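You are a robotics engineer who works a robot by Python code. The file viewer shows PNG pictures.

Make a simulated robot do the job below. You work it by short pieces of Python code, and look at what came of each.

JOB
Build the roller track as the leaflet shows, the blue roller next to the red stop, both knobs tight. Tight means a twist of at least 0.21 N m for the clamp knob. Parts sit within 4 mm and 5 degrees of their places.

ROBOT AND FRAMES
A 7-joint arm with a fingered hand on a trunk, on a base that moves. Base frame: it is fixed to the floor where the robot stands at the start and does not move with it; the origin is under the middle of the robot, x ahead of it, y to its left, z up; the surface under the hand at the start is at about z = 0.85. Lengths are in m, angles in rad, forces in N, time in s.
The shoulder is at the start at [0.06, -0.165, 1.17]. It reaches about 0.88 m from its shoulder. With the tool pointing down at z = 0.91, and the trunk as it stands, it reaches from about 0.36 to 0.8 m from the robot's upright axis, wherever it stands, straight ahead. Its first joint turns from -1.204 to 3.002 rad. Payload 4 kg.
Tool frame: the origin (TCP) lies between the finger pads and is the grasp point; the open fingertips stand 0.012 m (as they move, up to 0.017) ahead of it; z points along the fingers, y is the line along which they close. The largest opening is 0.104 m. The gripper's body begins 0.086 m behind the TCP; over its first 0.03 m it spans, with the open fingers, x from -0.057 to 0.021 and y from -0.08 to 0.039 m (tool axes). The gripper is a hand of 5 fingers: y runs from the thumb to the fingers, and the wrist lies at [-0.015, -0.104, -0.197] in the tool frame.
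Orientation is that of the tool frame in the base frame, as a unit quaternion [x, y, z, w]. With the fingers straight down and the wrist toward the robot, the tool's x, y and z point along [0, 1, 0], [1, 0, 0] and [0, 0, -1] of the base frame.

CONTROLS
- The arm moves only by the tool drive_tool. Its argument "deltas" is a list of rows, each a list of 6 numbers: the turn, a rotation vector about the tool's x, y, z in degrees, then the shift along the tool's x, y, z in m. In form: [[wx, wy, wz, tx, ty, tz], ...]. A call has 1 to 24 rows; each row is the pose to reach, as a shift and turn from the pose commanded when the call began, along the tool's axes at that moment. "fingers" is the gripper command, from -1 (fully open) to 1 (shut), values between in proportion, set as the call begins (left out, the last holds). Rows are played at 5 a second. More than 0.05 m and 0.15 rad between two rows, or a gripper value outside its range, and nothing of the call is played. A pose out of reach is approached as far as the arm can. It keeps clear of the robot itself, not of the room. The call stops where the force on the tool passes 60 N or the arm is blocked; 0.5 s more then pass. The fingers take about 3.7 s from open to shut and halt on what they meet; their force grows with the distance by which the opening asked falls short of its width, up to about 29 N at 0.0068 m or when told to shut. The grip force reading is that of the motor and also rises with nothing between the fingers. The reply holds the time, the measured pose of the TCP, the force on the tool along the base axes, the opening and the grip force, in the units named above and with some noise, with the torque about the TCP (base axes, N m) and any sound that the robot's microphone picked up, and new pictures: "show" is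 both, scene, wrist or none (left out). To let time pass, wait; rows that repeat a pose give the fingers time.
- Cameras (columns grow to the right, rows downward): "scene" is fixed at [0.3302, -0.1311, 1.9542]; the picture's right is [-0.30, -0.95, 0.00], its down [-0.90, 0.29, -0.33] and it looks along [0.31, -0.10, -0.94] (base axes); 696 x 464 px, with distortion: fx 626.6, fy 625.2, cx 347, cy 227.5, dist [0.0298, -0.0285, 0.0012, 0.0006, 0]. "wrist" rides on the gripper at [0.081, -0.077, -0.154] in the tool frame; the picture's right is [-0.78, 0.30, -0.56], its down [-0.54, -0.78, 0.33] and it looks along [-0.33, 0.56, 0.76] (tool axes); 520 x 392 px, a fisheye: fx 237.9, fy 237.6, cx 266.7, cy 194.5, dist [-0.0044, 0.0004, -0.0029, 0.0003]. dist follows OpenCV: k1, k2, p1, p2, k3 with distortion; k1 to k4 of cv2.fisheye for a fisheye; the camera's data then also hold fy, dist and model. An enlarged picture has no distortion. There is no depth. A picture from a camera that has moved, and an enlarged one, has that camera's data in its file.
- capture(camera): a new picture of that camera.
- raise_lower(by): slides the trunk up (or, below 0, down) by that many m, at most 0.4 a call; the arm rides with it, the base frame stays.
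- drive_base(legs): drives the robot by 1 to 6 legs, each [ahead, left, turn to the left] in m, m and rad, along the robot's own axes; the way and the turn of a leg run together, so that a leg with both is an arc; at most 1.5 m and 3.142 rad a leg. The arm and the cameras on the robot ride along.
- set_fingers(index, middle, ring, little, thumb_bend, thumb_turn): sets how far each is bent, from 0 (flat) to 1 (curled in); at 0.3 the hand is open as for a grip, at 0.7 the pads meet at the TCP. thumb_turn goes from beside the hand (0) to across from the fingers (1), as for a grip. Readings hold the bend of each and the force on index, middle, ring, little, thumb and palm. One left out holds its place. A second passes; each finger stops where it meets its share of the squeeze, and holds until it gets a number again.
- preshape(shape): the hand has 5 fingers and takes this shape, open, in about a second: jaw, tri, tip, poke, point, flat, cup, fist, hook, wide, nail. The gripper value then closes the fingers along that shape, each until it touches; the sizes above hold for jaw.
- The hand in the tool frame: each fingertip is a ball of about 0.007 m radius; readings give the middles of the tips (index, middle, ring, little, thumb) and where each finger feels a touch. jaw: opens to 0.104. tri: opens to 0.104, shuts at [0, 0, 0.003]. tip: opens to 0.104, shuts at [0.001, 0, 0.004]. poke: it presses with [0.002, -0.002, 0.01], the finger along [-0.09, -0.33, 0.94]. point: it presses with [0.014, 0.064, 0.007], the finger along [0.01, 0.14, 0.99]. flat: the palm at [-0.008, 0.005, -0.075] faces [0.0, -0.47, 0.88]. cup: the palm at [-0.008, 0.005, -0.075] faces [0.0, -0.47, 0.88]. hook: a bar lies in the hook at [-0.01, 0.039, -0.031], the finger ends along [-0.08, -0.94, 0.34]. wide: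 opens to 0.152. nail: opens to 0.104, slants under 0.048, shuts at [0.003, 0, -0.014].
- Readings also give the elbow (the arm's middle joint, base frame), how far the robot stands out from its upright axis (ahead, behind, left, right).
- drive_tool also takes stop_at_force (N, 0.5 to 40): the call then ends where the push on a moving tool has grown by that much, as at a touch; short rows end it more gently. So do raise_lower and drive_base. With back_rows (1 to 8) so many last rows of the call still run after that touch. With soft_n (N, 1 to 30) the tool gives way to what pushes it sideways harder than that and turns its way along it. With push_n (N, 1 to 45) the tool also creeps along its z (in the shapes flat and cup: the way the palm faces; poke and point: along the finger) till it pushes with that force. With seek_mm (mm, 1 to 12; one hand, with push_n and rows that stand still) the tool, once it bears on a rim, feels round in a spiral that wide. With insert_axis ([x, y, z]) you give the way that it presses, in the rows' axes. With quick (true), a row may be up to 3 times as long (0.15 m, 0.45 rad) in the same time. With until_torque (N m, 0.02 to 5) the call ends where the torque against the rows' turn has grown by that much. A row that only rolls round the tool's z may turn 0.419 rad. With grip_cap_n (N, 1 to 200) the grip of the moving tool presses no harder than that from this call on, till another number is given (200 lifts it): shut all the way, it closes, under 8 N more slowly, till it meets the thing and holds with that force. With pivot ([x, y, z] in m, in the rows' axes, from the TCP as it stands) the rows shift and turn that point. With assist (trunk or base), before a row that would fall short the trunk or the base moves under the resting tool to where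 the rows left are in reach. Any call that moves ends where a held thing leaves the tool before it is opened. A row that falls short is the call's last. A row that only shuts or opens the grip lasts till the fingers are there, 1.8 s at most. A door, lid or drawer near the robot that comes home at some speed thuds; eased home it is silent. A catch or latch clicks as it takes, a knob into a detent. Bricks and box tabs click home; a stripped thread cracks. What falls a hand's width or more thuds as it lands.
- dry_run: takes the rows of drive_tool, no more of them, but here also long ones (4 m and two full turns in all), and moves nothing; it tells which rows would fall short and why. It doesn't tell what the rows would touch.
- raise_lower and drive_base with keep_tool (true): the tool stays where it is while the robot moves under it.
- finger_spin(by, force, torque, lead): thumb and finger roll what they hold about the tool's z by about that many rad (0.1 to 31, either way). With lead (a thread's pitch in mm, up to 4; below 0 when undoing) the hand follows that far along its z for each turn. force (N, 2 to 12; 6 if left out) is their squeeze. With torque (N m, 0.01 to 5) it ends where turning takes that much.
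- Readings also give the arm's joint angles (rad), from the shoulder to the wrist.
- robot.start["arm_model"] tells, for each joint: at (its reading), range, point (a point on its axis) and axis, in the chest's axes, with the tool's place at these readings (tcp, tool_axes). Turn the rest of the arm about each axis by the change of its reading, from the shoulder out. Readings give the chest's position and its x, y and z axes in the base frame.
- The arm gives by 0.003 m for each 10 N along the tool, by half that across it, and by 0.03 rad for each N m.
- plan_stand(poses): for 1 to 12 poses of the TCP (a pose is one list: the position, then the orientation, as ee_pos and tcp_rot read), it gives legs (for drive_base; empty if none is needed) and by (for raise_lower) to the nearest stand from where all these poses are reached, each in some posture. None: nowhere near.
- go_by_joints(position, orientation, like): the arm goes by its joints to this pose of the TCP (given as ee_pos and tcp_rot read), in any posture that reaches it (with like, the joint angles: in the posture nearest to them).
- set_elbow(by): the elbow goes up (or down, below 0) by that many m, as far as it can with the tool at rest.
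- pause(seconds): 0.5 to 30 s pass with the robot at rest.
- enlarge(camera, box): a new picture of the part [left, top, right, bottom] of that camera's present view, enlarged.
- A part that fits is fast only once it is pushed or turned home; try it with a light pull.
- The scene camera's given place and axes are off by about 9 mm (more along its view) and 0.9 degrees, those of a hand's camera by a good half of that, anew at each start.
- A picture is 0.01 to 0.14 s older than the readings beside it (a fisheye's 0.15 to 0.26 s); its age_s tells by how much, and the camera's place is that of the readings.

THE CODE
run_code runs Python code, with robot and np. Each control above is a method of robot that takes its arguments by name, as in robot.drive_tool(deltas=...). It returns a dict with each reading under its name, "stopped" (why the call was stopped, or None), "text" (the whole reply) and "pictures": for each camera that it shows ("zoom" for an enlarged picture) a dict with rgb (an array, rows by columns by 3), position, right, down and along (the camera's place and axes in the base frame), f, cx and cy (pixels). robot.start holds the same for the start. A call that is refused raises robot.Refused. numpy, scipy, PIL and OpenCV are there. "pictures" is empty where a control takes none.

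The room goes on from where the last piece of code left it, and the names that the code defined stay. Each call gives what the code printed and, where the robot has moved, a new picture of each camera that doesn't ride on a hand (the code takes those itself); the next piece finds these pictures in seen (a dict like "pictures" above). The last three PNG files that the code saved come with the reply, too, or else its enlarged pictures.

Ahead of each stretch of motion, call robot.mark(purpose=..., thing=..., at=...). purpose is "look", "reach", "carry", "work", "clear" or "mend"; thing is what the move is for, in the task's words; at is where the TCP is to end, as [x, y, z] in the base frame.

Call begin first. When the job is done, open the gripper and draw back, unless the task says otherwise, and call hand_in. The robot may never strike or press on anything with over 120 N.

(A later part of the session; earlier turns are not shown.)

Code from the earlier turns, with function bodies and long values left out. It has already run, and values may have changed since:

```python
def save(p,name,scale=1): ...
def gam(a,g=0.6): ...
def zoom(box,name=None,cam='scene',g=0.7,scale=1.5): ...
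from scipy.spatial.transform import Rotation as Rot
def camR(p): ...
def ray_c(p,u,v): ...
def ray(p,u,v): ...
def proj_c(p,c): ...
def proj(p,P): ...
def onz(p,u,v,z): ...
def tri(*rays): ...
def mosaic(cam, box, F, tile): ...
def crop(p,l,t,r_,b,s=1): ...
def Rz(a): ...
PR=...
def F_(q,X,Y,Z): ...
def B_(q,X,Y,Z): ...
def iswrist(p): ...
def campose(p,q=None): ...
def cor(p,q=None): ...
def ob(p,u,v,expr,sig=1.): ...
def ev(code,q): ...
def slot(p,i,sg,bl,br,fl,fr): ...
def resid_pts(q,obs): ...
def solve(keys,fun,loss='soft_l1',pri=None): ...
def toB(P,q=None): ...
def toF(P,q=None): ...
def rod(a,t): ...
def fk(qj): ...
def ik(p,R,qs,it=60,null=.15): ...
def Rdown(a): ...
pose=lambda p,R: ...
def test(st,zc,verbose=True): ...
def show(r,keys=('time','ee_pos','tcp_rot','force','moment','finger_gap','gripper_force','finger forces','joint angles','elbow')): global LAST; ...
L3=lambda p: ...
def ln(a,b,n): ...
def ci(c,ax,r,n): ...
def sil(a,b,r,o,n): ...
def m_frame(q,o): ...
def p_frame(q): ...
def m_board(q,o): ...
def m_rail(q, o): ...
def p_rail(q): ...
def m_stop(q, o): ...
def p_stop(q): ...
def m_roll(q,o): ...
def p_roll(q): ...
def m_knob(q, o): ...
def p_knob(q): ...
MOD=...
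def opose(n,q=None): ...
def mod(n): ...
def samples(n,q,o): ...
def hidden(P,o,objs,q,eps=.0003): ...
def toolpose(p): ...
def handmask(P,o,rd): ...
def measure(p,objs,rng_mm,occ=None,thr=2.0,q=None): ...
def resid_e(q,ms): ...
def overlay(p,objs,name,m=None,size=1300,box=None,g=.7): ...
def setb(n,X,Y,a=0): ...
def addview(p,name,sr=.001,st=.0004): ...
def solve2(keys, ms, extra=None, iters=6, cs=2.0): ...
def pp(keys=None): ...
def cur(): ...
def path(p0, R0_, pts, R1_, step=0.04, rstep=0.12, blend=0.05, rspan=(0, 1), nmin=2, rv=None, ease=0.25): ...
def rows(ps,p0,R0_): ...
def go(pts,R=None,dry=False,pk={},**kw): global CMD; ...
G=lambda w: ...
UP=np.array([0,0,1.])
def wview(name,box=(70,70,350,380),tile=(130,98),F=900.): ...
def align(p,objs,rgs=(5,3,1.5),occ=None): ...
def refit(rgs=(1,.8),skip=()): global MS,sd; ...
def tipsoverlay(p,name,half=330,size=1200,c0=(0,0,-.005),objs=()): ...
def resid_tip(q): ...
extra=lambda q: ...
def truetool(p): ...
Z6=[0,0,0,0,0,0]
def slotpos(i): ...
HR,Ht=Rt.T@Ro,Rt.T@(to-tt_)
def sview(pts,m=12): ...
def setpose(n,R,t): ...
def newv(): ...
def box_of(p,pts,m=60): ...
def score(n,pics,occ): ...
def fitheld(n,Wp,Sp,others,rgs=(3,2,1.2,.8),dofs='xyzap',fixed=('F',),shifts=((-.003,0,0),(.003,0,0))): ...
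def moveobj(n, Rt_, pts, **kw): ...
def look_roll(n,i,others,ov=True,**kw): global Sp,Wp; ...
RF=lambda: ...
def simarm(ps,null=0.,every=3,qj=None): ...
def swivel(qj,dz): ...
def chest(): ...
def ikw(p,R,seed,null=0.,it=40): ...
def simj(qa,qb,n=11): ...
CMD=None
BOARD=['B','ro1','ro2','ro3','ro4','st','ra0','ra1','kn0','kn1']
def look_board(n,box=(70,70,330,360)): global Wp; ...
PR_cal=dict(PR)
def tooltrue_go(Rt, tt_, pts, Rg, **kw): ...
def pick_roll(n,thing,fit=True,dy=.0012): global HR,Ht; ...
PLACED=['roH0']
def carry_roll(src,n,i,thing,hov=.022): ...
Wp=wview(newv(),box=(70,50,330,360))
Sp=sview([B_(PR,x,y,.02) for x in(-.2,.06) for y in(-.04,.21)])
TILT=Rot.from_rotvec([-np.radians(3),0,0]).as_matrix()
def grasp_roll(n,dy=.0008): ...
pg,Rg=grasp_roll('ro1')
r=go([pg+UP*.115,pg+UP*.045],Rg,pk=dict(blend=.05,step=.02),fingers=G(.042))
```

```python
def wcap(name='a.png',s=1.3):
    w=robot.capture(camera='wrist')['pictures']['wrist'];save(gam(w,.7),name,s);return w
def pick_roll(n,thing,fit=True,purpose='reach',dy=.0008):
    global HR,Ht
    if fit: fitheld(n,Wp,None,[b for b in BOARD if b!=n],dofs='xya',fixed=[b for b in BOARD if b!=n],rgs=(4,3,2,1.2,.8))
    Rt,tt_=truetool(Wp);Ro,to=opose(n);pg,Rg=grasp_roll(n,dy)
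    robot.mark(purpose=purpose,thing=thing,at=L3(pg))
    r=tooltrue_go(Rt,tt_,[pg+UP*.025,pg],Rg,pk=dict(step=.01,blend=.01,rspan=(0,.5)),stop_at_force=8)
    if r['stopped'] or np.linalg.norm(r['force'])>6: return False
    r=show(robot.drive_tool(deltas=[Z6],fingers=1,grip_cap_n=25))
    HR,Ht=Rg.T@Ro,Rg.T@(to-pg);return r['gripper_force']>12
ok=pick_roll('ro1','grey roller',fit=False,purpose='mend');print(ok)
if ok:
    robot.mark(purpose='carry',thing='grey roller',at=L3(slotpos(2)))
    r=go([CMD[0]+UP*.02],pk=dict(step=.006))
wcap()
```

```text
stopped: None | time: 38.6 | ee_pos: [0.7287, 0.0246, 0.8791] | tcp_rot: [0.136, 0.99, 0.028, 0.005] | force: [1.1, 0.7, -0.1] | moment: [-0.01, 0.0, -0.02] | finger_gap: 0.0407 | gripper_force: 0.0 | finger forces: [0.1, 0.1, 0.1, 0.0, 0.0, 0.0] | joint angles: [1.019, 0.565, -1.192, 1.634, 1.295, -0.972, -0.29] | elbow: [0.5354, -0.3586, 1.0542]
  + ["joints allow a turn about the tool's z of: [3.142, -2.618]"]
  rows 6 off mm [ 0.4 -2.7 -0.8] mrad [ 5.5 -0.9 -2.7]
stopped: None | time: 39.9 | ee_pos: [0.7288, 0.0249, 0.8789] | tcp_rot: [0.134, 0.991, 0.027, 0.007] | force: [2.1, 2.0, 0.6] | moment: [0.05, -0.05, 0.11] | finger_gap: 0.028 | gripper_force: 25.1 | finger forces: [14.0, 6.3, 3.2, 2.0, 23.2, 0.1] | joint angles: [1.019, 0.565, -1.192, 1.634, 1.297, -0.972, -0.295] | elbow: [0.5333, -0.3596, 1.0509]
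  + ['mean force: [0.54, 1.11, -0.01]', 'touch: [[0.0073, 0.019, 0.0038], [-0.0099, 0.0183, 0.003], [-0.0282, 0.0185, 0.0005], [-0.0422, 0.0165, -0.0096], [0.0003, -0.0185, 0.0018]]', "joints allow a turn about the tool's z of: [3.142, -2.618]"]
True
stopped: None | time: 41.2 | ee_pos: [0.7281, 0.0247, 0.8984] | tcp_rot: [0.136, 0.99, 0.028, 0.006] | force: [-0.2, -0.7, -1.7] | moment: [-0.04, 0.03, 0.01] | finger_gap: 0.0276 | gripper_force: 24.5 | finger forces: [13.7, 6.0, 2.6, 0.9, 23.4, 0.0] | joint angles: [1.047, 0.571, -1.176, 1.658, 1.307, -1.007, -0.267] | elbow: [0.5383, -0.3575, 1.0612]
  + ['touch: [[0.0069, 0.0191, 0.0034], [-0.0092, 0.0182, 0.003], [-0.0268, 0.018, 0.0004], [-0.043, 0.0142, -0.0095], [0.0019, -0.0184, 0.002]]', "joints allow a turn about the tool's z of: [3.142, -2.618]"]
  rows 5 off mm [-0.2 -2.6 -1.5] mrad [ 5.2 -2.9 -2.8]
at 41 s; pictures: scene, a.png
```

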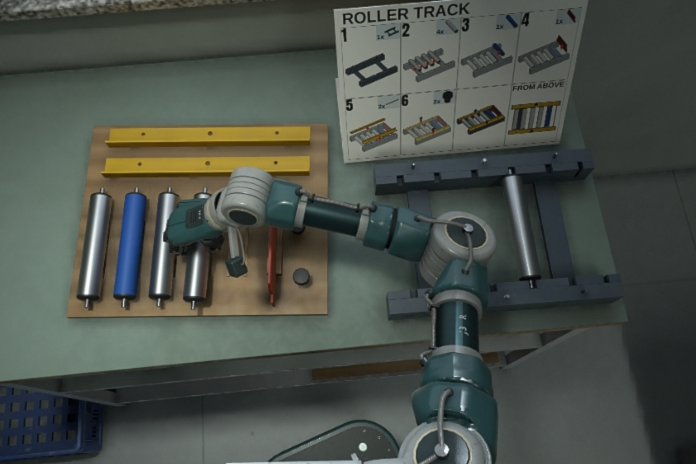

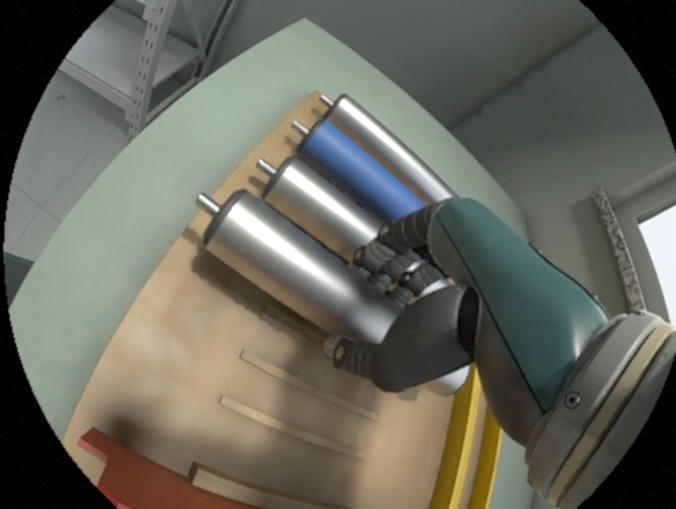

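```python
def inhand(n,src,pts,dofs='xyzap',**kw):
    global HR,Ht,Wp,Sp
    if src in BOARD: BOARD.remove(src)
    Wp=wview(newv(),box=(70,70,330,360));Sp=sview(pts)
    Rt,tt_=toolpose(Wp);setpose(n,Rt@HR,tt_+Rt@Ht);align(Wp,BOARD,(5,4,3,2,1),BOARD+[n])
    Rt,tt_=truetool(Wp);setpose(n,Rt@HR,tt_+Rt@Ht)
    ms=fitheld(n,Wp,Sp,list(BOARD),dofs=dofs,fixed=BOARD,**kw);Rt,tt_=truetool(Wp);R,t=opose(n);HR,Ht=Rt.T@R,Rt.T@(t-tt_);return ms
Ro,to=opose('ro1');ms=inhand('roH1','ro1',[to+Ro@[x,0,.02] for x in(-.12,.12)],rgs=(5,4,3,2,1.2,.8));overlay(Sp,['roH1'],'a.png',size=600)
def carry_roll(n,i,thing,hov=.022):
    Rf=Rdown(PR['fa']+np.pi/2)@TILT;ax=Rf@HR[:,0];Rf=Rot.from_rotvec(np.cross(ax,RF()[:,0])).as_matrix()@Rf
    pf=slotpos(i)-Rf@Ht;p0,R0_=CMD or cur()
    way=[np.r_[p0[:2],.995],np.r_[pf[:2],.985],pf+UP*hov]
    for st_ in np.arange(.03,.05,.001):
        pk=dict(blend=.06,rspan=(.2,.85),step=st_,ease=.2);ps=path(p0,R0_,way,Rf,**pk)
        if len(ps)<=24: break
    d=robot.dry_run(deltas=rows(ps,p0,R0_));print(len(ps),st_,d['text'].split('\n')[0])
    if not d['text'].startswith('every row'): return
    robot.mark(purpose='carry',thing=thing,at=L3(pf))
    r=go(way,Rf,pk=pk);p,R=cur();setpose(n,RF(),p+R@Ht)
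    if r['stopped']: wcap();return
    return look_roll(n,i,PLACED)
if abs(HR[2,0])<.06 and Ht[2]<.001: ms=carry_roll('roH1',2,'grey roller')
```

```text
align (196, 0.44, 0.91) [ 1.9  0.7  0.4  0.7  0.9 -1.8]
scores [71, 40, 44]
fit (308, 0.6, 0.94) sd [0.05 0.15 0.28 1.6  2.71] view [-1.1  1.4  0.8  0.9  1.5 -1.3]
roH1 in frame mm [  8.98 521.42  45.72] yaw,pitch,roll mrad [-94.8  12.3   4.7]
in tool [-0.78 -1.04 -4.  ] [-0.9986 -0.0516  0.0113]
24 0.033 every row is in reach
stopped: None | time: 46.4 | ee_pos: [0.6055, -0.4632, 0.9157] | tcp_rot: [0.091, 0.995, 0.026, 0.008] | force: [-0.4, -0.3, -2.7] | moment: [0.01, 0.02, 0.03] | finger_gap: 0.0272 | gripper_force: 24.8 | finger forces: [13.6, 6.3, 3.4, 1.2, 24.4, 0.0] | joint angles: [0.675, 1.672, -1.044, 1.574, 2.407, -1.162, -1.679] | elbow: [0.2944, -0.5552, 1.2199]
  + ['touch: [[0.0073, 0.0192, 0.0025], [-0.0093, 0.0181, 0.0028], [-0.0269, 0.0179, 0.0006], [-0.0423, 0.0147, -0.0097], [0.0014, -0.019, 0.0022]]', "joints allow a turn about the tool's z of: [1.92, -1.92]"]
  rows 24 off mm [ 0.1 -2.9 -2.4] mrad [ 1.7  2.5 -5. ]
align (71, 0.52, 0.89) [ 1.8 -2.2 -1.  -1.4 -0.6  1.3]
scores [106, 68, 67]
fit (213, 0.47, 0.9) sd [0.03 0.05 0.1  0.49 0.87] view [ 1.2  0.5 -0.7 -0.9 -0.5  1.3]
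roH1 in frame mm [-1.11 18.38 63.75] yaw,pitch,roll mrad [0.8 7.7 0. ]
in tool [-0.73 -0.48 -2.93] [-0.9989 -0.0454  0.0149]
target [ 0.   18.94 43.35]
at 46 s; pictures: scene, a.png, b.png
```

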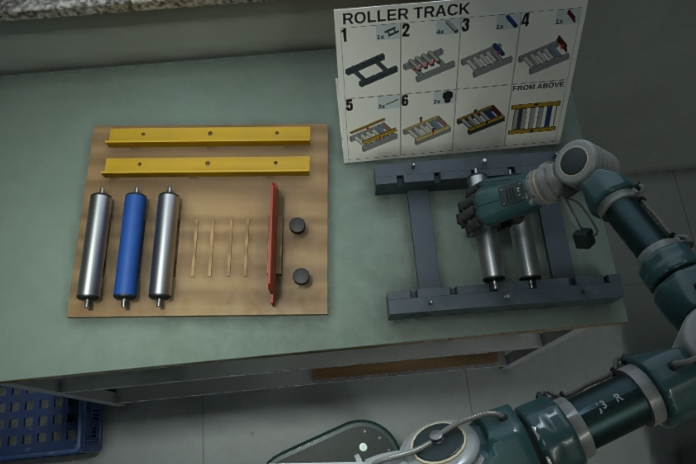

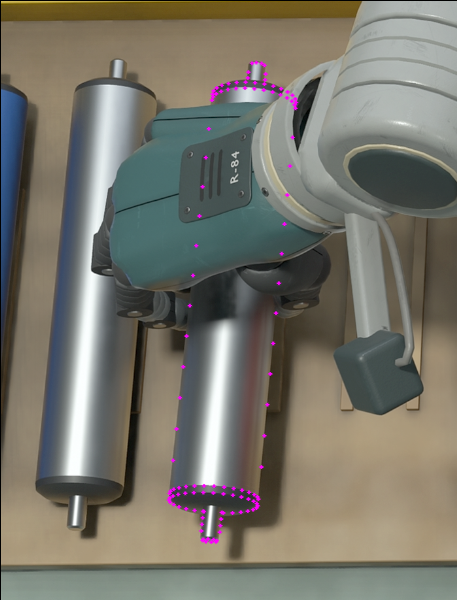

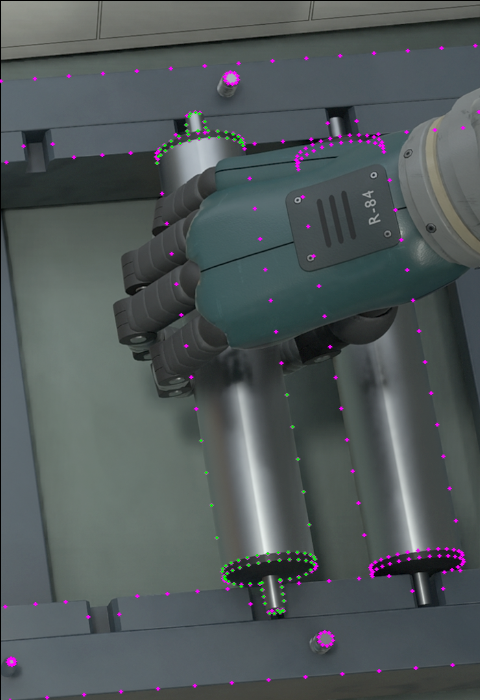

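```python
def seat_roll(n,i,thing):
    robot.mark(purpose='carry',thing=thing,at=L3(slotpos(i)-UP*.003))
    r=moveobj(n,RF(),[slotpos(i)+UP*.015,slotpos(i)-UP*.0003],pk=dict(nmin=5,step=.005,blend=.002,rspan=(0,.35)),stop_at_force=5)
    if r['stopped'] is None: setpose(n,RF(),slotpos(i))
    look_roll(n,i,PLACED);d=toF(opose(n)[1])-toF(slotpos(i))
    return abs(d[0])<.002 and abs(d[1])<.001 and abs(d[2])+.11*abs(PR[n+'_p'])<.003
ok=seat_roll('roH1',2,'grey roller');print(ok)
```

```text
stopped: None | time: 47.9 | ee_pos: [0.6063, -0.4629, 0.8957] | tcp_rot: [0.091, 0.995, 0.026, 0.012] | force: [-0.3, -0.3, -0.5] | moment: [0.03, 0.0, -0.05] | finger_gap: 0.0269 | gripper_force: 24.3 | finger forces: [13.1, 6.1, 3.9, 1.8, 25.2, 0.1] | joint angles: [0.656, 1.649, -1.068, 1.56, 2.41, -1.121, -1.712] | elbow: [0.3017, -0.5558, 1.2161]
  + ['touch: [[0.0076, 0.0187, 0.0028], [-0.0103, 0.0178, 0.0028], [-0.0262, 0.0182, -0.0016], [-0.0417, 0.0147, -0.0098], [0.0003, -0.0175, 0.002]]', "joints allow a turn about the tool's z of: [1.92, -1.92]"]
  rows 6 off mm [-0.4 -2.9 -1.7] mrad [ 2.8  2.1 -4.4]
align (70, 0.5, 0.89) [0.1 0.9 2.2 0.2 0.5 0.6]
scores [65, 48, 44]
fit (175, 0.67, 0.89) sd [0.04 0.05 0.11 0.68 1.17] view [-0.5  0.   2.4  0.2  0.6  0.8]
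roH1 in frame mm [-0.22 19.68 44.47] yaw,pitch,roll mrad [2.  1.3 0. ]
in tool [-0.8  -0.57 -2.86] [-0.9989 -0.0434  0.019 ]
target [ 0.   18.94 43.35]
True
at 48 s; pictures: scene, b.png
```

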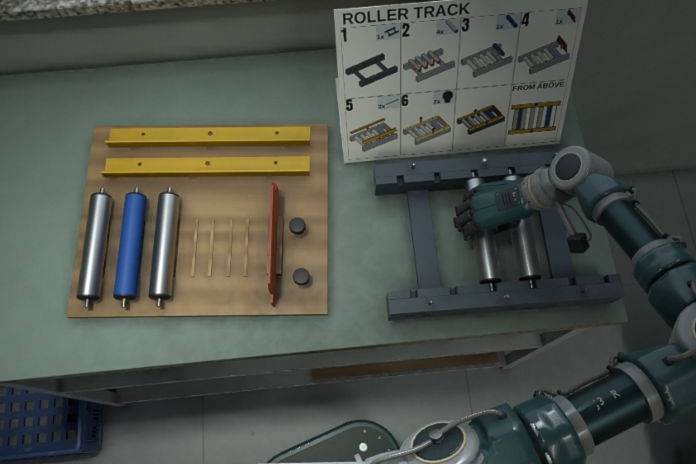

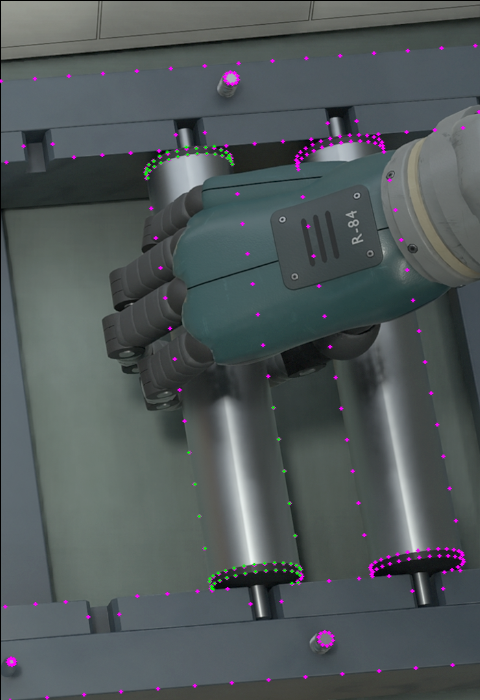

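```python
def auto_pk(p0,R0_,way,R,lo=.036,**k):
    for st_ in np.arange(lo,.0501,.001):
        pk=dict(step=st_,**k);ps=path(p0,R0_,way,R,**pk)
        if len(ps)<=24: break
    return pk,ps
def release_and_reach(done,thing0,pg,Rg,thing,w=.043,hov=.045,zc=.985,fingers=None,rspan=(.15,.85)):
    global CMD
    p0,R0_=CMD or cur()
    way=[np.r_[p0[:2],zc],np.r_[pg[:2],zc+.005],pg+UP*hov]
    ps=path(p0,R0_,way[:2]+[pg],Rg,blend=.04,step=.05,ease=0.01,rspan=rspan);d=robot.dry_run(deltas=rows(ps,p0,R0_));print(d['text'].split('\n')[0])
    if not d['text'].startswith('every row'): return False
    pk,ps=auto_pk(p0,R0_,way,Rg,blend=.04,rspan=rspan,ease=.2)
    robot.mark(purpose='clear',thing=thing0,at=L3(way[0]))
    r=show(robot.drive_tool(deltas=[Z6],fingers=G(w)),('force','finger_gap','finger forces'));PLACED.append(done)
    if r['finger_gap']<w-.004: return False
    robot.mark(purpose='reach',thing=thing,at=L3(pg))
    r=go(way,Rg,pk=pk,**({} if fingers is None else dict(fingers=fingers)));return r['stopped'] is None
ok=release_and_reach('roH1','grey roller',*grasp_roll('ro2'),'grey roller')
if ok:
    look_board('ro2');overlay(Wp,BOARD,'a.png',size=600,box=box_of(Wp,[B_(PR,x,y,0) for x in(-.19,.05) for y in(0,.22)]))
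```

```text
every row is in reach
stopped: None | force: [0.2, 0.9, 0.2] | finger_gap: 0.0422 | finger forces: [0.1, 0.1, 0.0, 0.0, 0.0, 0.0]
  + ['mean force: [0.13, 0.03, -0.34]', "joints allow a turn about the tool's z of: [1.92, -1.92]"]
stopped: None | time: 54.2 | ee_pos: [0.7576, 0.0879, 0.923] | tcp_rot: [0.143, 0.989, 0.026, 0.003] | force: [-0.4, -0.1, -0.1] | moment: [-0.01, 0.02, 0.0] | finger_gap: 0.0423 | gripper_force: 0.1 | finger forces: [0.0, 0.1, 0.0, 0.0, 0.0, 0.1] | joint angles: [1.129, 0.377, -1.176, 1.47, 1.288, -1.049, -0.237] | elbow: [0.567, -0.3003, 1.0719]
  + ["joints allow a turn about the tool's z of: [3.316, -1.571]"]
  rows 24 off mm [ 1.3  0.4 -1.2] mrad [0.4 1.4 4.3]
align (160, 0.23, 0.93) [ 0.4 -0.6 -2.   0.6 -0.2  2.3]
ro2 in tool [-1.3 -2.  43.5] [-0.9999 -0.0095 -0.0036] true-read [-0.3 -0.2  3.2]
at 54 s; pictures: scene, a.png
```

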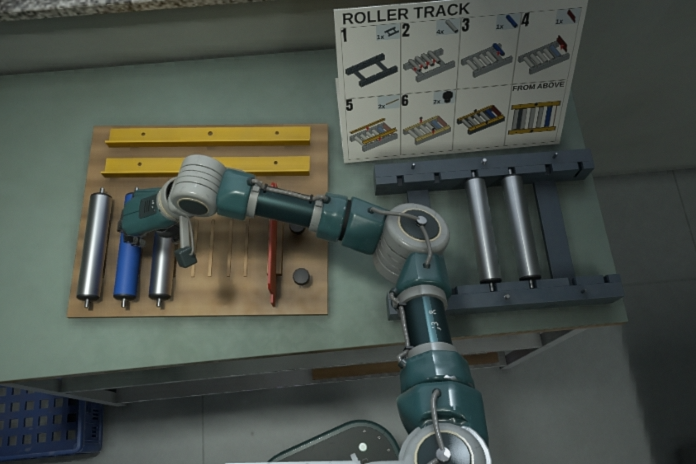

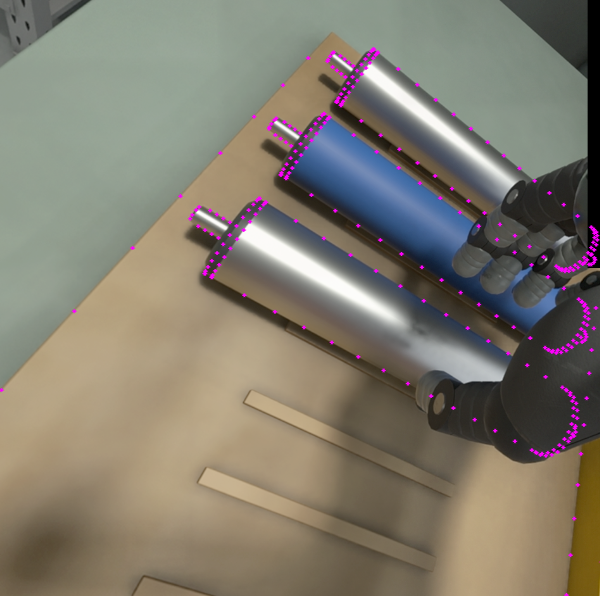

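```python
def grasp_roll(n,dy=.0008):
    Ro,to=opose(n);return to-UP*.0035-Ro[:,1]*dy-Ro[:,0]*.001,Rdown(PR[n+'_a']+np.pi/2+.025)@TILT
def pick_and_carry(src,n,i,thing,dy=.0008):
    global HR,Ht
    if not pick_roll(src,thing,dy=dy): wcap();return
    robot.mark(purpose='carry',thing=thing,at=L3(slotpos(i)))
    r=go([CMD[0]+UP*.02],pk=dict(step=.007))
    if r['stopped'] or r['gripper_force']<12: wcap();return
    Ro,to=opose(src);ms=inhand(n,src,[to+Ro@[x,0,.02] for x in(-.12,.12)],rgs=(5,4,3,2,1.2,.8))
    if abs(HR[2,0])<.06 and Ht[2]<0: return carry_roll(n,i,thing)
    overlay(Sp,[n],'a.png',size=600)
ms=pick_and_carry('ro2','roH2',1,'grey roller',dy=.0015)
```

```text
scores [46, 29, 34]
fit (161, 0.26, 0.95) sd [0.07 0.12 1.24] view [ 0.6 -1.9 -1.8  0.4 -0.   1.8]
ro2 in frame mm [ 24.04 588.64  26.05] yaw,pitch,roll mrad [-70.3   0.    0. ]
in tool [-1.27 -2.16 43.11] [-1.     -0.0093 -0.0024]
stopped: None | time: 56.6 | ee_pos: [0.7565, 0.085, 0.8771] | tcp_rot: [0.139, 0.99, 0.027, 0.002] | force: [-1.1, -0.4, -0.3] | moment: [0.03, -0.03, -0.02] | finger_gap: 0.042 | gripper_force: 0.1 | finger forces: [0.1, 0.9, 0.0, 0.1, 0.0, 0.0] | joint angles: [1.058, 0.374, -1.192, 1.426, 1.269, -0.983, -0.304] | elbow: [0.5616, -0.2984, 1.0482]
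  + ['touch: [-, [-0.011, 0.0506, -0.0085], -, -, -]', "joints allow a turn about the tool's z of: [3.142, -1.396]"]
  rows 7 off mm [ 0.4 -1.1 -0.4] mrad [ 3.2  4.8 -3. ]
stopped: None | time: 57.9 | ee_pos: [0.7559, 0.0857, 0.8775] | tcp_rot: [0.136, 0.99, 0.028, 0.003] | force: [1.5, 2.4, 0.5] | moment: [0.01, -0.08, 0.19] | finger_gap: 0.0267 | gripper_force: 25.2 | finger forces: [12.9, 5.2, 3.9, 3.2, 23.0, 0.0] | joint angles: [1.058, 0.374, -1.194, 1.426, 1.271, -0.983, -0.311] | elbow: [0.5563, -0.2967, 1.052]
  + ['mean force: [0.77, 1.19, 0.1]', 'touch: [[0.0061, 0.0167, 0.0016], [-0.0117, 0.0168, 0.002], [-0.0264, 0.017, -0.001], [-0.0428, 0.0159, -0.0106], [0.0001, -0.018, 0.0019]]', "joints allow a turn about the tool's z of: [3.142, -1.396]"]
stopped: None | time: 59.2 | ee_pos: [0.7553, 0.0836, 0.8967] | tcp_rot: [0.139, 0.99, 0.027, 0.002] | force: [0.3, -1.1, -2.2] | moment: [0.03, 0.03, 0.0] | finger_gap: 0.025 | gripper_force: 24.9 | finger forces: [13.3, 5.1, 2.7, 1.6, 23.2, 0.1] | joint angles: [1.1, 0.386, -1.204, 1.452, 1.292, -1.0, -0.274] | elbow: [0.5664, -0.3007, 1.0644]
  + ['touch: [[0.0058, 0.0173, 0.0035], [-0.0117, 0.0163, 0.0018], [-0.0277, 0.0159, -0.001], [-0.0422, 0.0144, -0.0116], [0.0013, -0.0184, 0.0028]]', "joints allow a turn about the tool's z of: [3.316, -1.396]"]
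  rows 4 off mm [-0.8 -2.5 -0.8] mrad [ 3.2  4.8 -3. ]
align (99, 0.58, 0.9) [ 31.7 -11.2  -7.2  -3.9  -8.6  -4.8]
scores [85, 50, 56]
fit (188, 0.31, 0.93) sd [0.07 0.16 0.29 1.67 2.62] view [-0.  -0.6 -1.9 -0.5 -0.6 -0. ]
roH2 in frame mm [ 23.59 583.35  47.48] yaw,pitch,roll mrad [-141.3    5.    35.7]
in tool [-1.63 -1.83 -7.38] [-0.996  -0.0889 -0.0031]
24 0.033 every row is in reach
stopped: None | time: 64.7 | ee_pos: [0.6214, -0.3951, 0.9141] | tcp_rot: [0.071, 0.997, 0.026, 0.003] | force: [-1.5, -0.7, -3.0] | moment: [-0.04, -0.02, -0.01] | finger_gap: 0.0239 | gripper_force: 25.2 | finger forces: [12.7, 4.6, 3.2, 3.2, 24.0, 0.1] | joint angles: [0.639, 1.585, -0.935, 1.702, 2.272, -1.108, -1.487] | elbow: [0.3128, -0.5557, 1.2017]
  + ['touch: [[0.0057, 0.0161, 0.0023], [-0.0096, 0.0156, 0.0024], [-0.0276, 0.0167, -0.0026], [-0.0434, 0.0161, -0.011], [-0.0013, -0.0177, 0.0015]]', "joints allow a turn about the tool's z of: [0.873, -2.094]"]
  rows 24 off mm [ 1.4 -2.  -0.6] mrad [-0.1 -0.8 -2.5]
align (59, 0.46, 0.95) [ 3.4  2.  -1.3  0.9  0.1 -0.5]
scores [83, 59, 59]
fit (185, 0.59, 0.86) sd [0.03 0.06 0.12 0.62 1.14] view [ 1.5 -0.6 -0.9  0.5  0.4 -0.2]
roH2 in frame mm [ 1.56 85.47 65.58] yaw,pitch,roll mrad [35.9 15.2  0. ]
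in tool [-3.07 -2.88 -8.45] [-0.9987 -0.0494  0.0138]
target [ 0.   86.88 43.35]
at 65 s; pictures: scene, b.png
```

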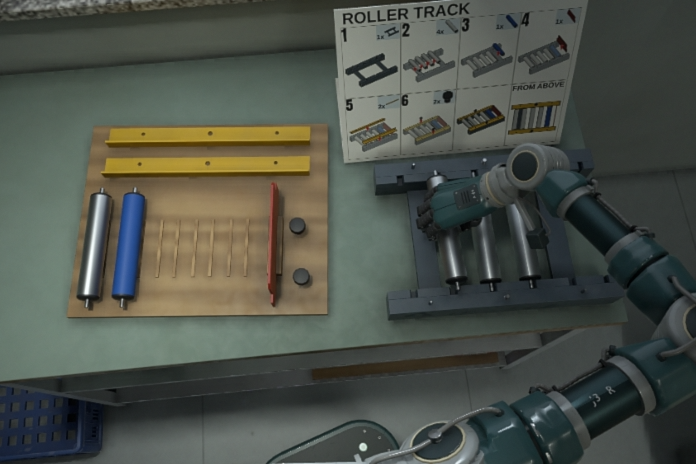

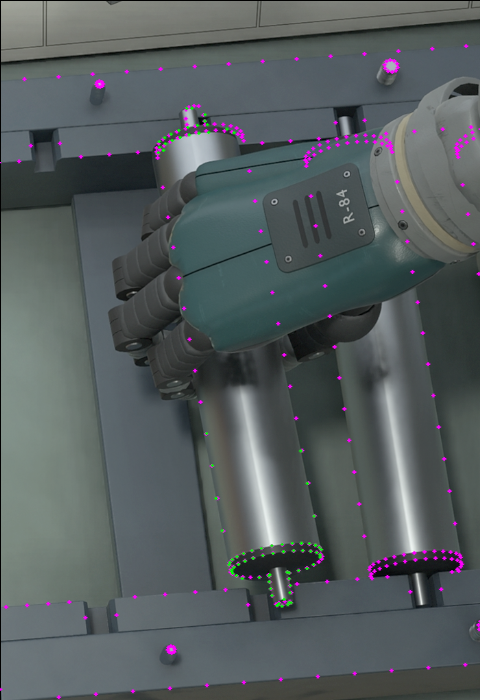

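```python
n='roH2';PR[n+'_a']+=.008;d=RF()[:,1]*.0009;PR[n+'_x']+=d[0];PR[n+'_y']+=d[1]
ms=fitheld(n,Wp,Sp,['F']+PLACED,rgs=(1.5,1.2,.8),shifts=())
overlay(Sp,['F',n]+PLACED,'b.png',ms[1][1],size=800);overlay(Wp,['F',n]+PLACED,'a.png',ms[0][1],size=900,box=box_of(Wp,[slotpos(1)+RF()@[x,y,.02] for x in(-.13,.1) for y in(-.03,.03)]))
```

```text
scores [110]
fit (206, 0.51, 0.9) sd [0.03 0.04 0.1  0.44 0.87] view [ 0.9 -0.6 -0.6  0.6  0.5 -0. ]
roH2 in frame mm [ 1.37 86.58 64.68] yaw,pitch,roll mrad [47.1 24.9  0. ]
in tool [-2.91 -1.87 -7.38] [-0.9989 -0.039   0.0241]
at 65 s; pictures: b.png, a.png
```

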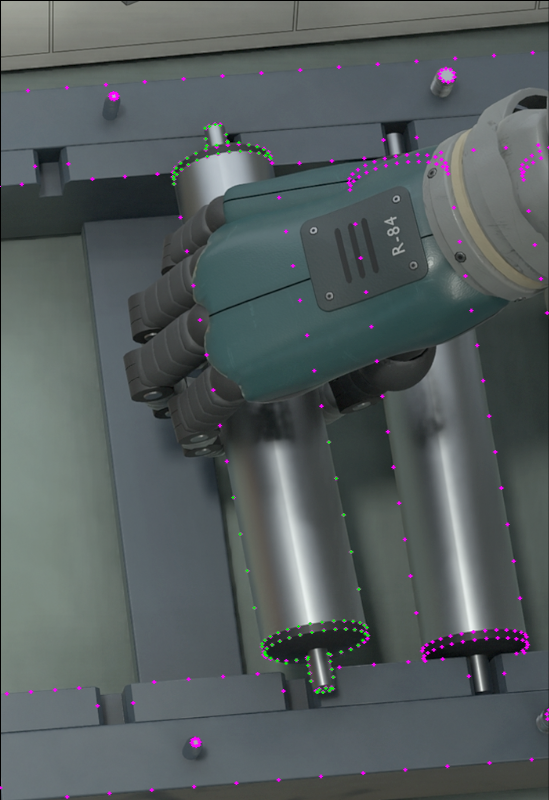

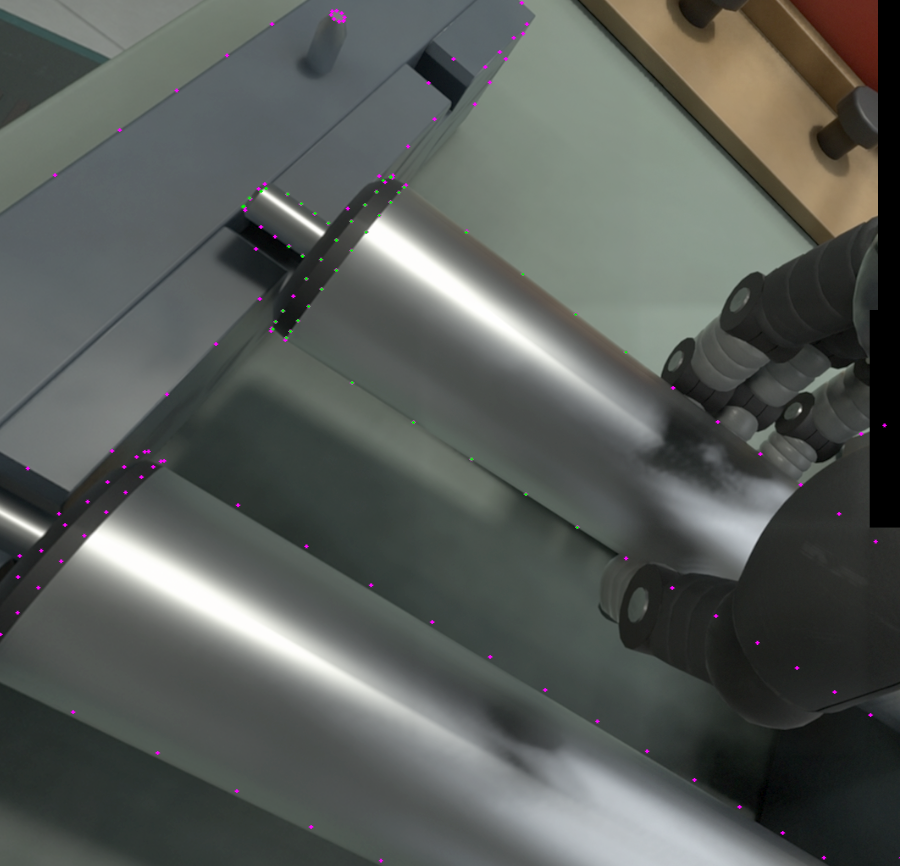

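```python
def fitheld(n,Wp,Sp,others,rgs=(3,2,1.2,.8),dofs='xyzap',fixed=('F',),shifts=((-.003,0,0),(.003,0,0),(0,.0012,0,.012),(0,-.0012,0,-.012))):
    pics=[p for p in(Wp,Sp) if p is not None]
    keys=[f'{n}_{c}' for c in dofs]+([f"{Wp['view']}_{i}" for i in range(6)] if Wp else []);occ=[n]+others
    def run(rgs):
        for rg in rgs:
            ms=[(p,measure(p,[n],rg,occ)) for p in pics]+([(Wp,measure(Wp,list(fixed),1,occ))] if Wp else []);s_,st=solve2(keys,ms,cs=max(2,rg*1.5))
        return score(n,pics,occ),{k:PR[k] for k in keys},ms,s_,st
    res=[run(rgs)]
    for sh in shifts:
        PR.update(max(res,key=lambda r:r[0])[1]);d=opose(n)[0]@np.array(sh[:3])
        for c,x in zip('xyzapr',list(d)+list(sh[3:])):
            if c in dofs: PR[f'{n}_{c}']+=x
        res.append(run((1.5,1.2,.8)))
    _,b,ms,s_,st=max(res,key=lambda r:r[0]);PR.update(b)
    print('scores',[round(r[0]) for r in res],'fit',st,'view',np.round([PR[k]*1e3 for k in keys[len(dofs):]],1))
    R,t=opose(n);print(n,'in frame mm',np.round(toF(t)*1e3,2),'yaw,pitch,roll mrad',np.round(np.array([PR[n+'_a']-PR['fa'],PR.get(n+'_p',0),PR.get(n+'_r',0)])*1e3,1))
    if Wp: Rt,tt_=truetool(Wp);print('in tool',np.round(Rt.T@(t-tt_)*1e3,2),Rt.T@R[:,0])
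    return ms
def lined(n,i):
    d=toF(opose(n)[1])-toF(slotpos(i));return abs(d[0])<.003 and abs(d[1])+.11*abs(PR[n+'_a']-PR['fa'])<.004
moveobj(n,RF()@Rz(.006)@Rot.from_rotvec([0,.005,0]).as_matrix(),[slotpos(1)+UP*.0165],pk=dict(nmin=4))
ms=look_roll(n,1,PLACED)
if lined(n,1): print(seat_roll(n,1,'grey roller'))
```

```text
stopped: None | time: 66.0 | ee_pos: [0.6181, -0.3937, 0.9086] | tcp_rot: [0.089, 0.996, 0.024, 0.011] | force: [0.0, 0.4, -2.8] | moment: [0.01, -0.02, 0.0] | finger_gap: 0.0239 | gripper_force: 25.1 | finger forces: [12.8, 4.6, 3.1, 2.9, 23.7, 0.0] | joint angles: [0.621, 1.611, -0.953, 1.731, 2.285, -1.035, -1.484] | elbow: [0.3085, -0.5573, 1.2077]
  + ['touch: [[0.0059, 0.0163, 0.0032], [-0.0099, 0.0164, 0.0024], [-0.0281, 0.0169, -0.0023], [-0.0426, 0.0164, -0.0111], [-0.0001, -0.018, 0.0007]]', "joints allow a turn about the tool's z of: [0.873, -2.269]"]
  rows 4 off mm [-0.9 -1.3 -1.2] mrad [-1.   4.   2.1]
align (59, 0.5, 0.93) [ 0.9 -0.7 -0.2  0.1 -0.5 -0.2]
scores [106, 68, 66, 105, 89] fit (204, 0.53, 0.9) view [-0.1 -0.6  0.   0.1 -0.4 -0.1]
roH2 in frame mm [-0.64 87.39 59.59] yaw,pitch,roll mrad [6.  8.4 0. ]
in tool [-2.84 -1.83 -7.5 ] [-0.9989 -0.0416  0.0238]
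target [ 0.   86.88 43.35]
stopped: None | time: 67.4 | ee_pos: [0.6203, -0.3942, 0.8915] | tcp_rot: [0.094, 0.995, 0.025, 0.015] | force: [0.1, 0.5, -1.1] | moment: [0.01, 0.04, 0.06] | finger_gap: 0.0239 | gripper_force: 24.9 | finger forces: [12.6, 4.5, 3.0, 2.9, 23.7, 0.0] | joint angles: [0.602, 1.593, -0.972, 1.717, 2.285, -0.997, -1.51] | elbow: [0.3122, -0.5525, 1.2008]
  + ['touch: [[0.0058, 0.0156, 0.0031], [-0.0098, 0.0159, 0.0021], [-0.0274, 0.0173, -0.0023], [-0.0424, 0.0158, -0.0111], [-0.0008, -0.0183, 0.0004]]', "joints allow a turn about the tool's z of: [0.698, -2.269]"]
  rows 5 off mm [ 0.7 -1.1 -1.8] mrad [ 2.3  4.2 -2.2]
align (57, 0.49, 0.91) [ 2.  -0.4 -0.1  0.1  0.  -0.2]
scores [80, 59, 58, 80, 80] fit (162, 0.48, 0.9) view [ 0.8 -0.3  0.1  0.2  0.2  0. ]
roH2 in frame mm [ 0.88 87.31 43.14] yaw,pitch,roll mrad [-1.6  0.6  0. ]
in tool [-2.88 -1.81 -7.62] [-0.9988 -0.0414  0.0243]
target [ 0.   86.88 43.35]
True
at 67 s; pictures: scene, b.png
```

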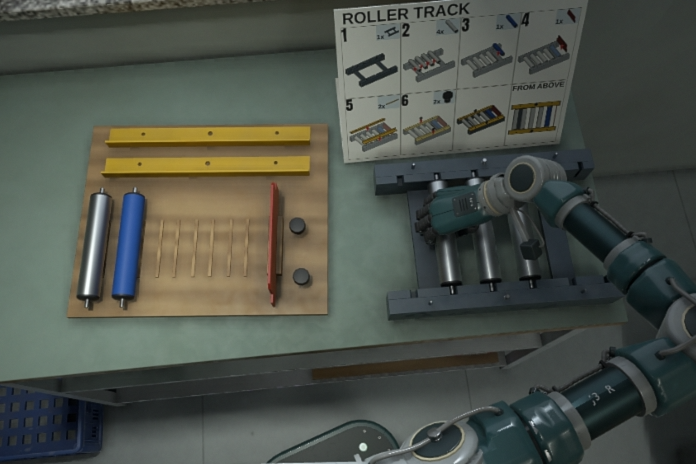

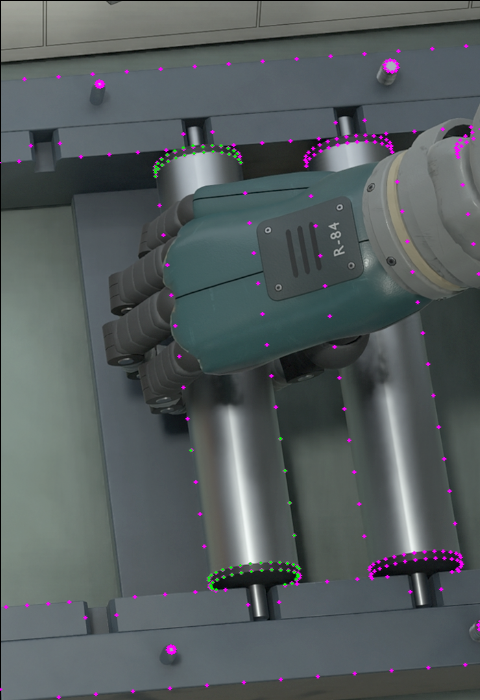

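```python
Sp=sview([B_(PR,x,y,.02) for x in(-.2,.06) for y in(.09,.22)])
for n in('ro3','ro4'):
    ms=fitheld(n,None,Sp,[b for b in BOARD if b!=n],dofs='xya',rgs=(6,4,3,2,1.2,.8));print('moved',np.round((toB(opose(n)[1])-toB(opose(n,PR_cal)[1]))*1e3,1))
overlay(Sp,BOARD,'b.png',size=600)
TILT=Rot.from_rotvec([np.radians(1.5),0,0]).as_matrix()
def grasp_roll(n,dy=.0008):
    Ro,to=opose(n);return to-UP*.003-Ro[:,1]*dy,Rdown(PR[n+'_a']+np.pi/2+.025)@TILT
ok=release_and_reach('roH2','grey roller',*grasp_roll('ro4',-.001),'grey roller',w=.044)
if ok:
    look_board('ro4');overlay(Wp,BOARD,'a.png',size=600,box=box_of(Wp,[B_(PR,x,y,0) for x in(-.19,.05) for y in(0.08,.23)]))
```

```text
scores [91, 67, 59, 91, 92] fit (119, 0.4, 0.89) view []
ro3 in frame mm [ 28.6  652.3   26.05] yaw,pitch,roll mrad [-70.5   0.    0. ]
moved [0. 3. 0.]
scores [91, 68, 60, 91, 91] fit (119, 0.36, 0.92) view []
ro4 in frame mm [ 32.88 713.06  26.05] yaw,pitch,roll mrad [-71.1   0.    0. ]
moved [-0.  -0.1  0. ]
every row is in reach
stopped: None | force: [0.5, -0.4, 1.0] | finger_gap: 0.0445 | finger forces: [0.0, 0.0, 0.0, 0.1, 0.0, 0.0]
  + ['mean force: [-0.07, -0.22, -0.68]', "joints allow a turn about the tool's z of: [0.698, -2.269]"]
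stopped: None | time: 74.7 | ee_pos: [0.7971, 0.2066, 0.9247] | tcp_rot: [0.137, 0.99, -0.012, -0.003] | force: [0.3, 0.2, -1.0] | moment: [0.01, 0.0, 0.01] | finger_gap: 0.0438 | gripper_force: 0.0 | finger forces: [0.1, 0.1, 0.0, 0.0, 0.1, 0.0] | joint angles: [1.354, -0.038, -1.4, 0.874, 1.499, -0.976, -0.363] | elbow: [0.5908, -0.1499, 1.1331]
  + ["joints allow a turn about the tool's z of: [1.745, -0.349]"]
  rows 24 off mm [ 1.5 -1.3 -0. ] mrad [ 2.2  2.1 -0.3]
align (155, 0.34, 0.94) [-0.   3.7 -0.8  2.3  0.5  1.1]
ro4 in tool [ 1.8 -0.1 42.9] [-0.9997 -0.0232 -0.0068] true-read [0.5 0.9 0.9]
at 75 s; pictures: scene, b.png, a.png
```

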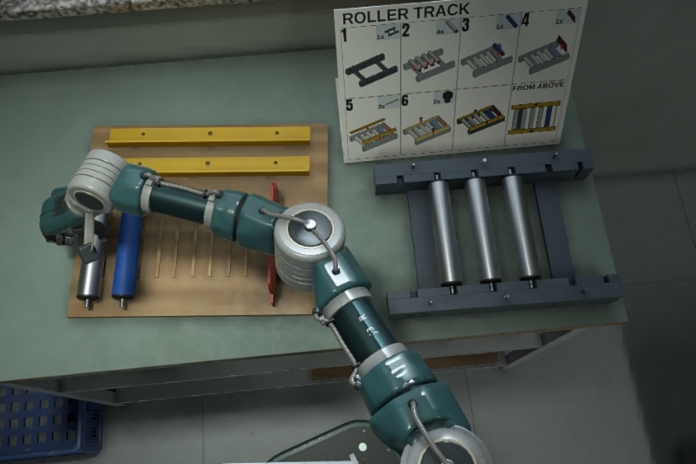

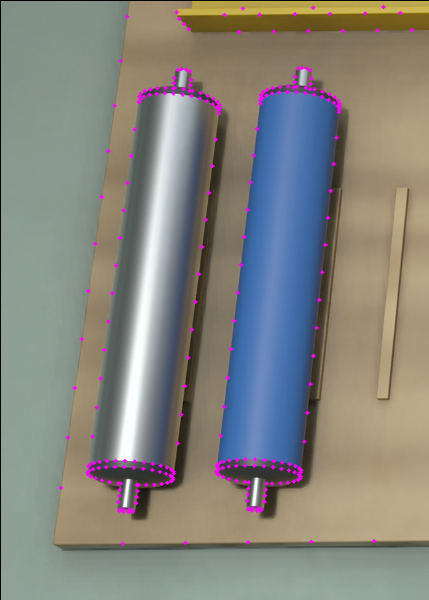

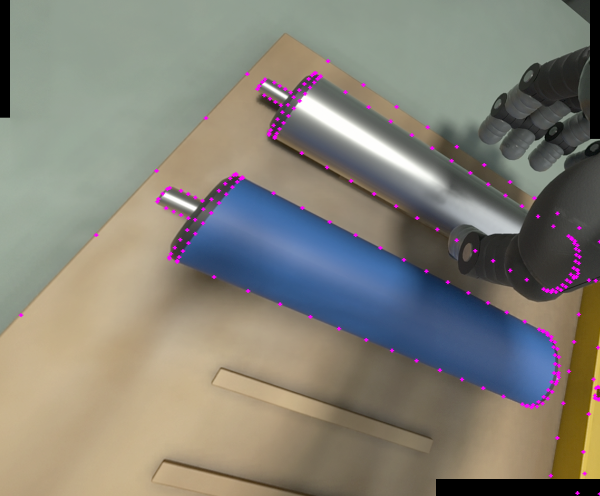

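```python
BOARD.remove('B')
def m_board(q,o):
    w,l=q['bw'],q['bl'];return [ln((-w,-l,0),(-w,l,0),30),ln((-w,-l,0),(w,-l,0),20)]
MOD['B']=(m_board,lambda q:[]);BOARD.insert(0,'B')
def pick_and_carry(src,n,i,thing,dy=.0008,tilt=None):
    global HR,Ht,TILT
    if not pick_roll(src,thing,dy=dy,fit=False): wcap();return
    robot.mark(purpose='carry',thing=thing,at=L3(slotpos(i)))
    r=go([CMD[0]+UP*.02],pk=dict(step=.007))
    if r['stopped'] or r['gripper_force']<12 or r['finger_gap']>.030: wcap();return
    BOARD.remove(src);HR=np.array([[-.999,0,0],[-.044,0,0],[.018,0,0]]);Ht=np.array([-.0005,-.001,-.0045])
    if tilt is not None: TILT=Rot.from_rotvec([np.radians(tilt),0,0]).as_matrix()
    return carry_roll(n,i,thing)
ms=pick_and_carry('ro4','roH3',0,'grey roller',dy=-.001)
```

```text
stopped: None | time: 77.0 | ee_pos: [0.7942, 0.2088, 0.8788] | tcp_rot: [0.138, 0.99, -0.012, 0.0] | force: [-0.4, -0.8, 0.2] | moment: [0.0, 0.01, 0.01] | finger_gap: 0.0438 | gripper_force: 0.1 | finger forces: [0.0, 0.0, 0.0, 0.1, 0.1, 0.0] | joint angles: [1.306, -0.054, -1.47, 0.831, 1.522, -0.888, -0.401] | elbow: [0.5879, -0.1454, 1.1169]
  + ["joints allow a turn about the tool's z of: [1.745, -0.349]"]
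  rows 7 off mm [ 0.6  0.6 -0. ] mrad [ 2.6  3.5 -4.2]
stopped: None | time: 78.5 | ee_pos: [0.7947, 0.2085, 0.8792] | tcp_rot: [0.136, 0.991, -0.012, 0.001] | force: [1.7, 2.2, 0.2] | moment: [-0.02, -0.05, 0.15] | finger_gap: 0.0279 | gripper_force: 25.1 | finger forces: [11.8, 7.7, 3.5, 2.1, 23.2, 0.0] | joint angles: [1.306, -0.056, -1.47, 0.831, 1.522, -0.887, -0.405] | elbow: [0.5879, -0.1454, 1.1169]
  + ['mean force: [0.64, 1.22, 0.02]', 'touch: [[0.0059, 0.0185, 0.0024], [-0.0114, 0.0175, 0.0019], [-0.0269, 0.0185, 0.0001], [-0.0428, 0.0158, -0.011], [0.0009, -0.0169, 0.0023]]', "joints allow a turn about the tool's z of: [1.745, -0.349]"]
stopped: None | time: 79.8 | ee_pos: [0.7946, 0.2059, 0.8978] | tcp_rot: [0.137, 0.99, -0.012, 0.0] | force: [-0.9, 0.6, -1.8] | moment: [0.04, 0.01, 0.03] | finger_gap: 0.0279 | gripper_force: 25.2 | finger forces: [11.8, 7.3, 3.5, 1.1, 23.6, 0.1] | joint angles: [1.332, -0.038, -1.459, 0.869, 1.517, -0.915, -0.37] | elbow: [0.5878, -0.1505, 1.1241]
  + ['touch: [[0.0059, 0.0188, 0.0027], [-0.0114, 0.0179, 0.0024], [-0.027, 0.0172, -0.0008], [-0.042, 0.0148, -0.0103], [0.0008, -0.0179, 0.0023]]', "joints allow a turn about the tool's z of: [1.745, -0.349]"]
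  rows 4 off mm [ 1.  -2.3 -1. ] mrad [ 2.6  3.5 -2.2]
24 0.036000000000000004 every row is in reach
stopped: None | time: 85.8 | ee_pos: [0.6373, -0.3298, 0.9165] | tcp_rot: [0.094, 0.995, -0.015, 0.006] | force: [-0.7, -0.1, -2.3] | moment: [0.0, 0.03, -0.01] | finger_gap: 0.0256 | gripper_force: 24.9 | finger forces: [11.7, 5.4, 3.4, 2.5, 23.5, 0.0] | joint angles: [1.114, 1.496, -1.34, 1.862, 2.025, -1.018, -1.129] | elbow: [0.3405, -0.5496, 1.1866]
  + ['touch: [[0.0072, 0.0177, 0.0019], [-0.0095, 0.0172, 0.0034], [-0.0273, 0.0173, -0.0015], [-0.0422, 0.0151, -0.011], [0.0002, -0.0178, 0.002]]', "joints allow a turn about the tool's z of: [3.316, -2.443]"]
  rows 24 off mm [ 0.8 -1.4 -1. ] mrad [-1.8  2.4 -4. ]
align (43, 0.59, 0.93) [-0.5 -1.5  0.5 -1.  -1.5  0.1]
scores [81, 61, 47, 80, 77] fit (182, 1.04, 0.76) view [-1.3  2.2 -0.3  0.  -1.2  0.7]
roH3 in frame mm [  0.28 154.49  64.47] yaw,pitch,roll mrad [-19.   -0.6   0. ]
in tool [-1.25 -0.3  -4.32] [-0.9982 -0.058   0.0137]
target [  0.   154.82  43.35]
at 86 s; pictures: scene, b.png
```

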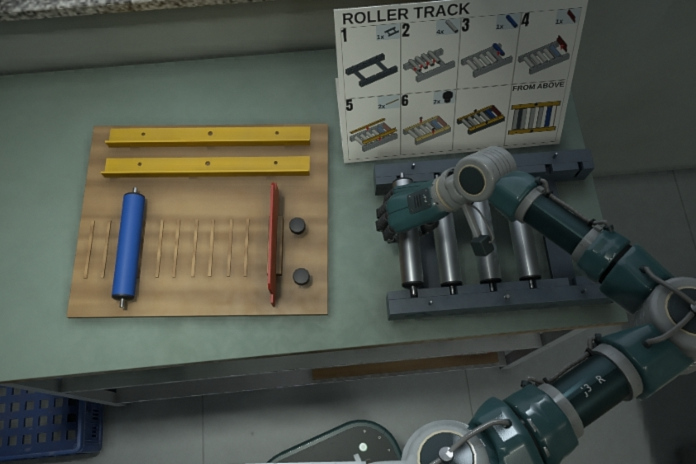

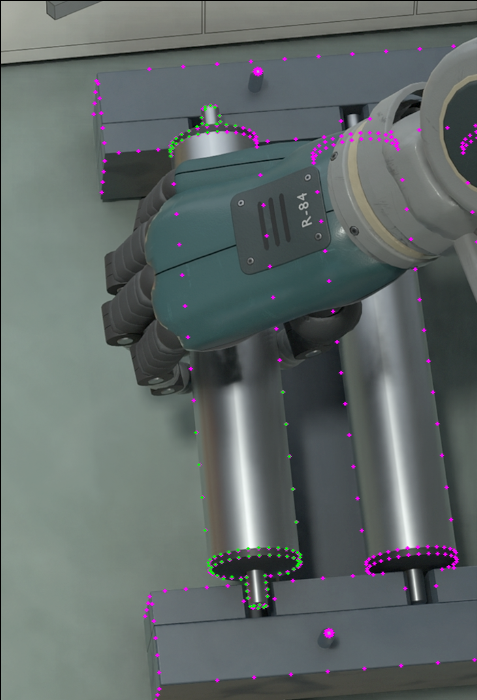

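```python
PR['roH3_a']=PR['fa']-.012
ok=seat_roll('roH3',0,'grey roller');print(ok)
if ok:
    TILT=Rot.from_rotvec([-np.radians(2),0,0]).as_matrix()
    ok=release_and_reach('roH3','grey roller',*grasp_roll('ro3',0),'blue roller',w=.044)
    if ok: look_board('ro3');overlay(Wp,BOARD,'a.png',size=600,box=box_of(Wp,[B_(PR,x,y,0) for x in(-.19,.05) for y in(0.05,.2)]))
```

```text
stopped: None | time: 87.5 | ee_pos: [0.6356, -0.3291, 0.8946] | tcp_rot: [0.087, 0.996, -0.014, 0.007] | force: [-1.0, -1.6, -0.5] | moment: [0.0, -0.09, 0.14] | finger_gap: 0.0256 | gripper_force: 25.0 | finger forces: [10.4, 6.1, 2.9, 3.2, 23.0, 0.0] | joint angles: [1.073, 1.477, -1.36, 1.843, 2.023, -0.976, -1.175] | elbow: [0.3479, -0.5478, 1.1815]
  + ['touch: [[0.0061, 0.0178, 0.0024], [-0.01, 0.017, 0.0026], [-0.0273, 0.0167, -0.002], [-0.0422, 0.015, -0.0106], [-0.0001, -0.0178, 0.0027]]', "joints allow a turn about the tool's z of: [3.316, -2.443]"]
  rows 6 off mm [-0.7 -1.1 -1.5] mrad [-0.2 -0.1 -1.8]
align (39, 0.45, 0.95) [ 1.5 -0.4 -4.2 -0.4  0.7 -0. ]
scores [70, 49, 58, 75, 71] fit (137, 0.38, 0.93) view [ 0.5  0.2 -2.7 -0.3  0.8  0. ]
roH3 in frame mm [ -0.31 155.37  44.33] yaw,pitch,roll mrad [-0.9 10.1  0. ]
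in tool [-1.37 -1.47 -5.31] [-0.9982 -0.0528  0.0287]
target [  0.   154.82  43.35]
True
every row is in reach
stopped: None | force: [-0.2, 0.2, -1.0] | finger_gap: 0.0442 | finger forces: [0.0, 0.0, 0.0, 0.0, 0.0, 0.0]
  + ['mean force: [-0.33, -0.71, -0.6]', "joints allow a turn about the tool's z of: [3.316, -2.443]"]
stopped: None | time: 93.4 | ee_pos: [0.7776, 0.1479, 0.9238] | tcp_rot: [0.137, 0.99, 0.018, 0.002] | force: [0.1, 0.1, 0.5] | moment: [0.01, -0.04, -0.03] | finger_gap: 0.0438 | gripper_force: 0.0 | finger forces: [0.0, 0.0, 0.0, 0.0, 0.0, 0.0] | joint angles: [1.351, 0.22, -1.466, 1.227, 1.508, -0.883, -0.255] | elbow: [0.5967, -0.2405, 1.1302]
  + ["joints allow a turn about the tool's z of: [2.443, -0.873]"]
  rows 22 off mm [ 0.2 -0.8 -0.9] mrad [ 1.5  0.6 -0.8]
align (72, 0.21, 0.97) [-4.1  3.   1.4  1.5 -0.1  3.1]
ro3 in tool [ 1.5 -1.8 44.3] [-0.9997 -0.0228 -0.0059] true-read [1.5 0.8 3.3]
at 93 s; pictures: scene, b.png, a.png
```

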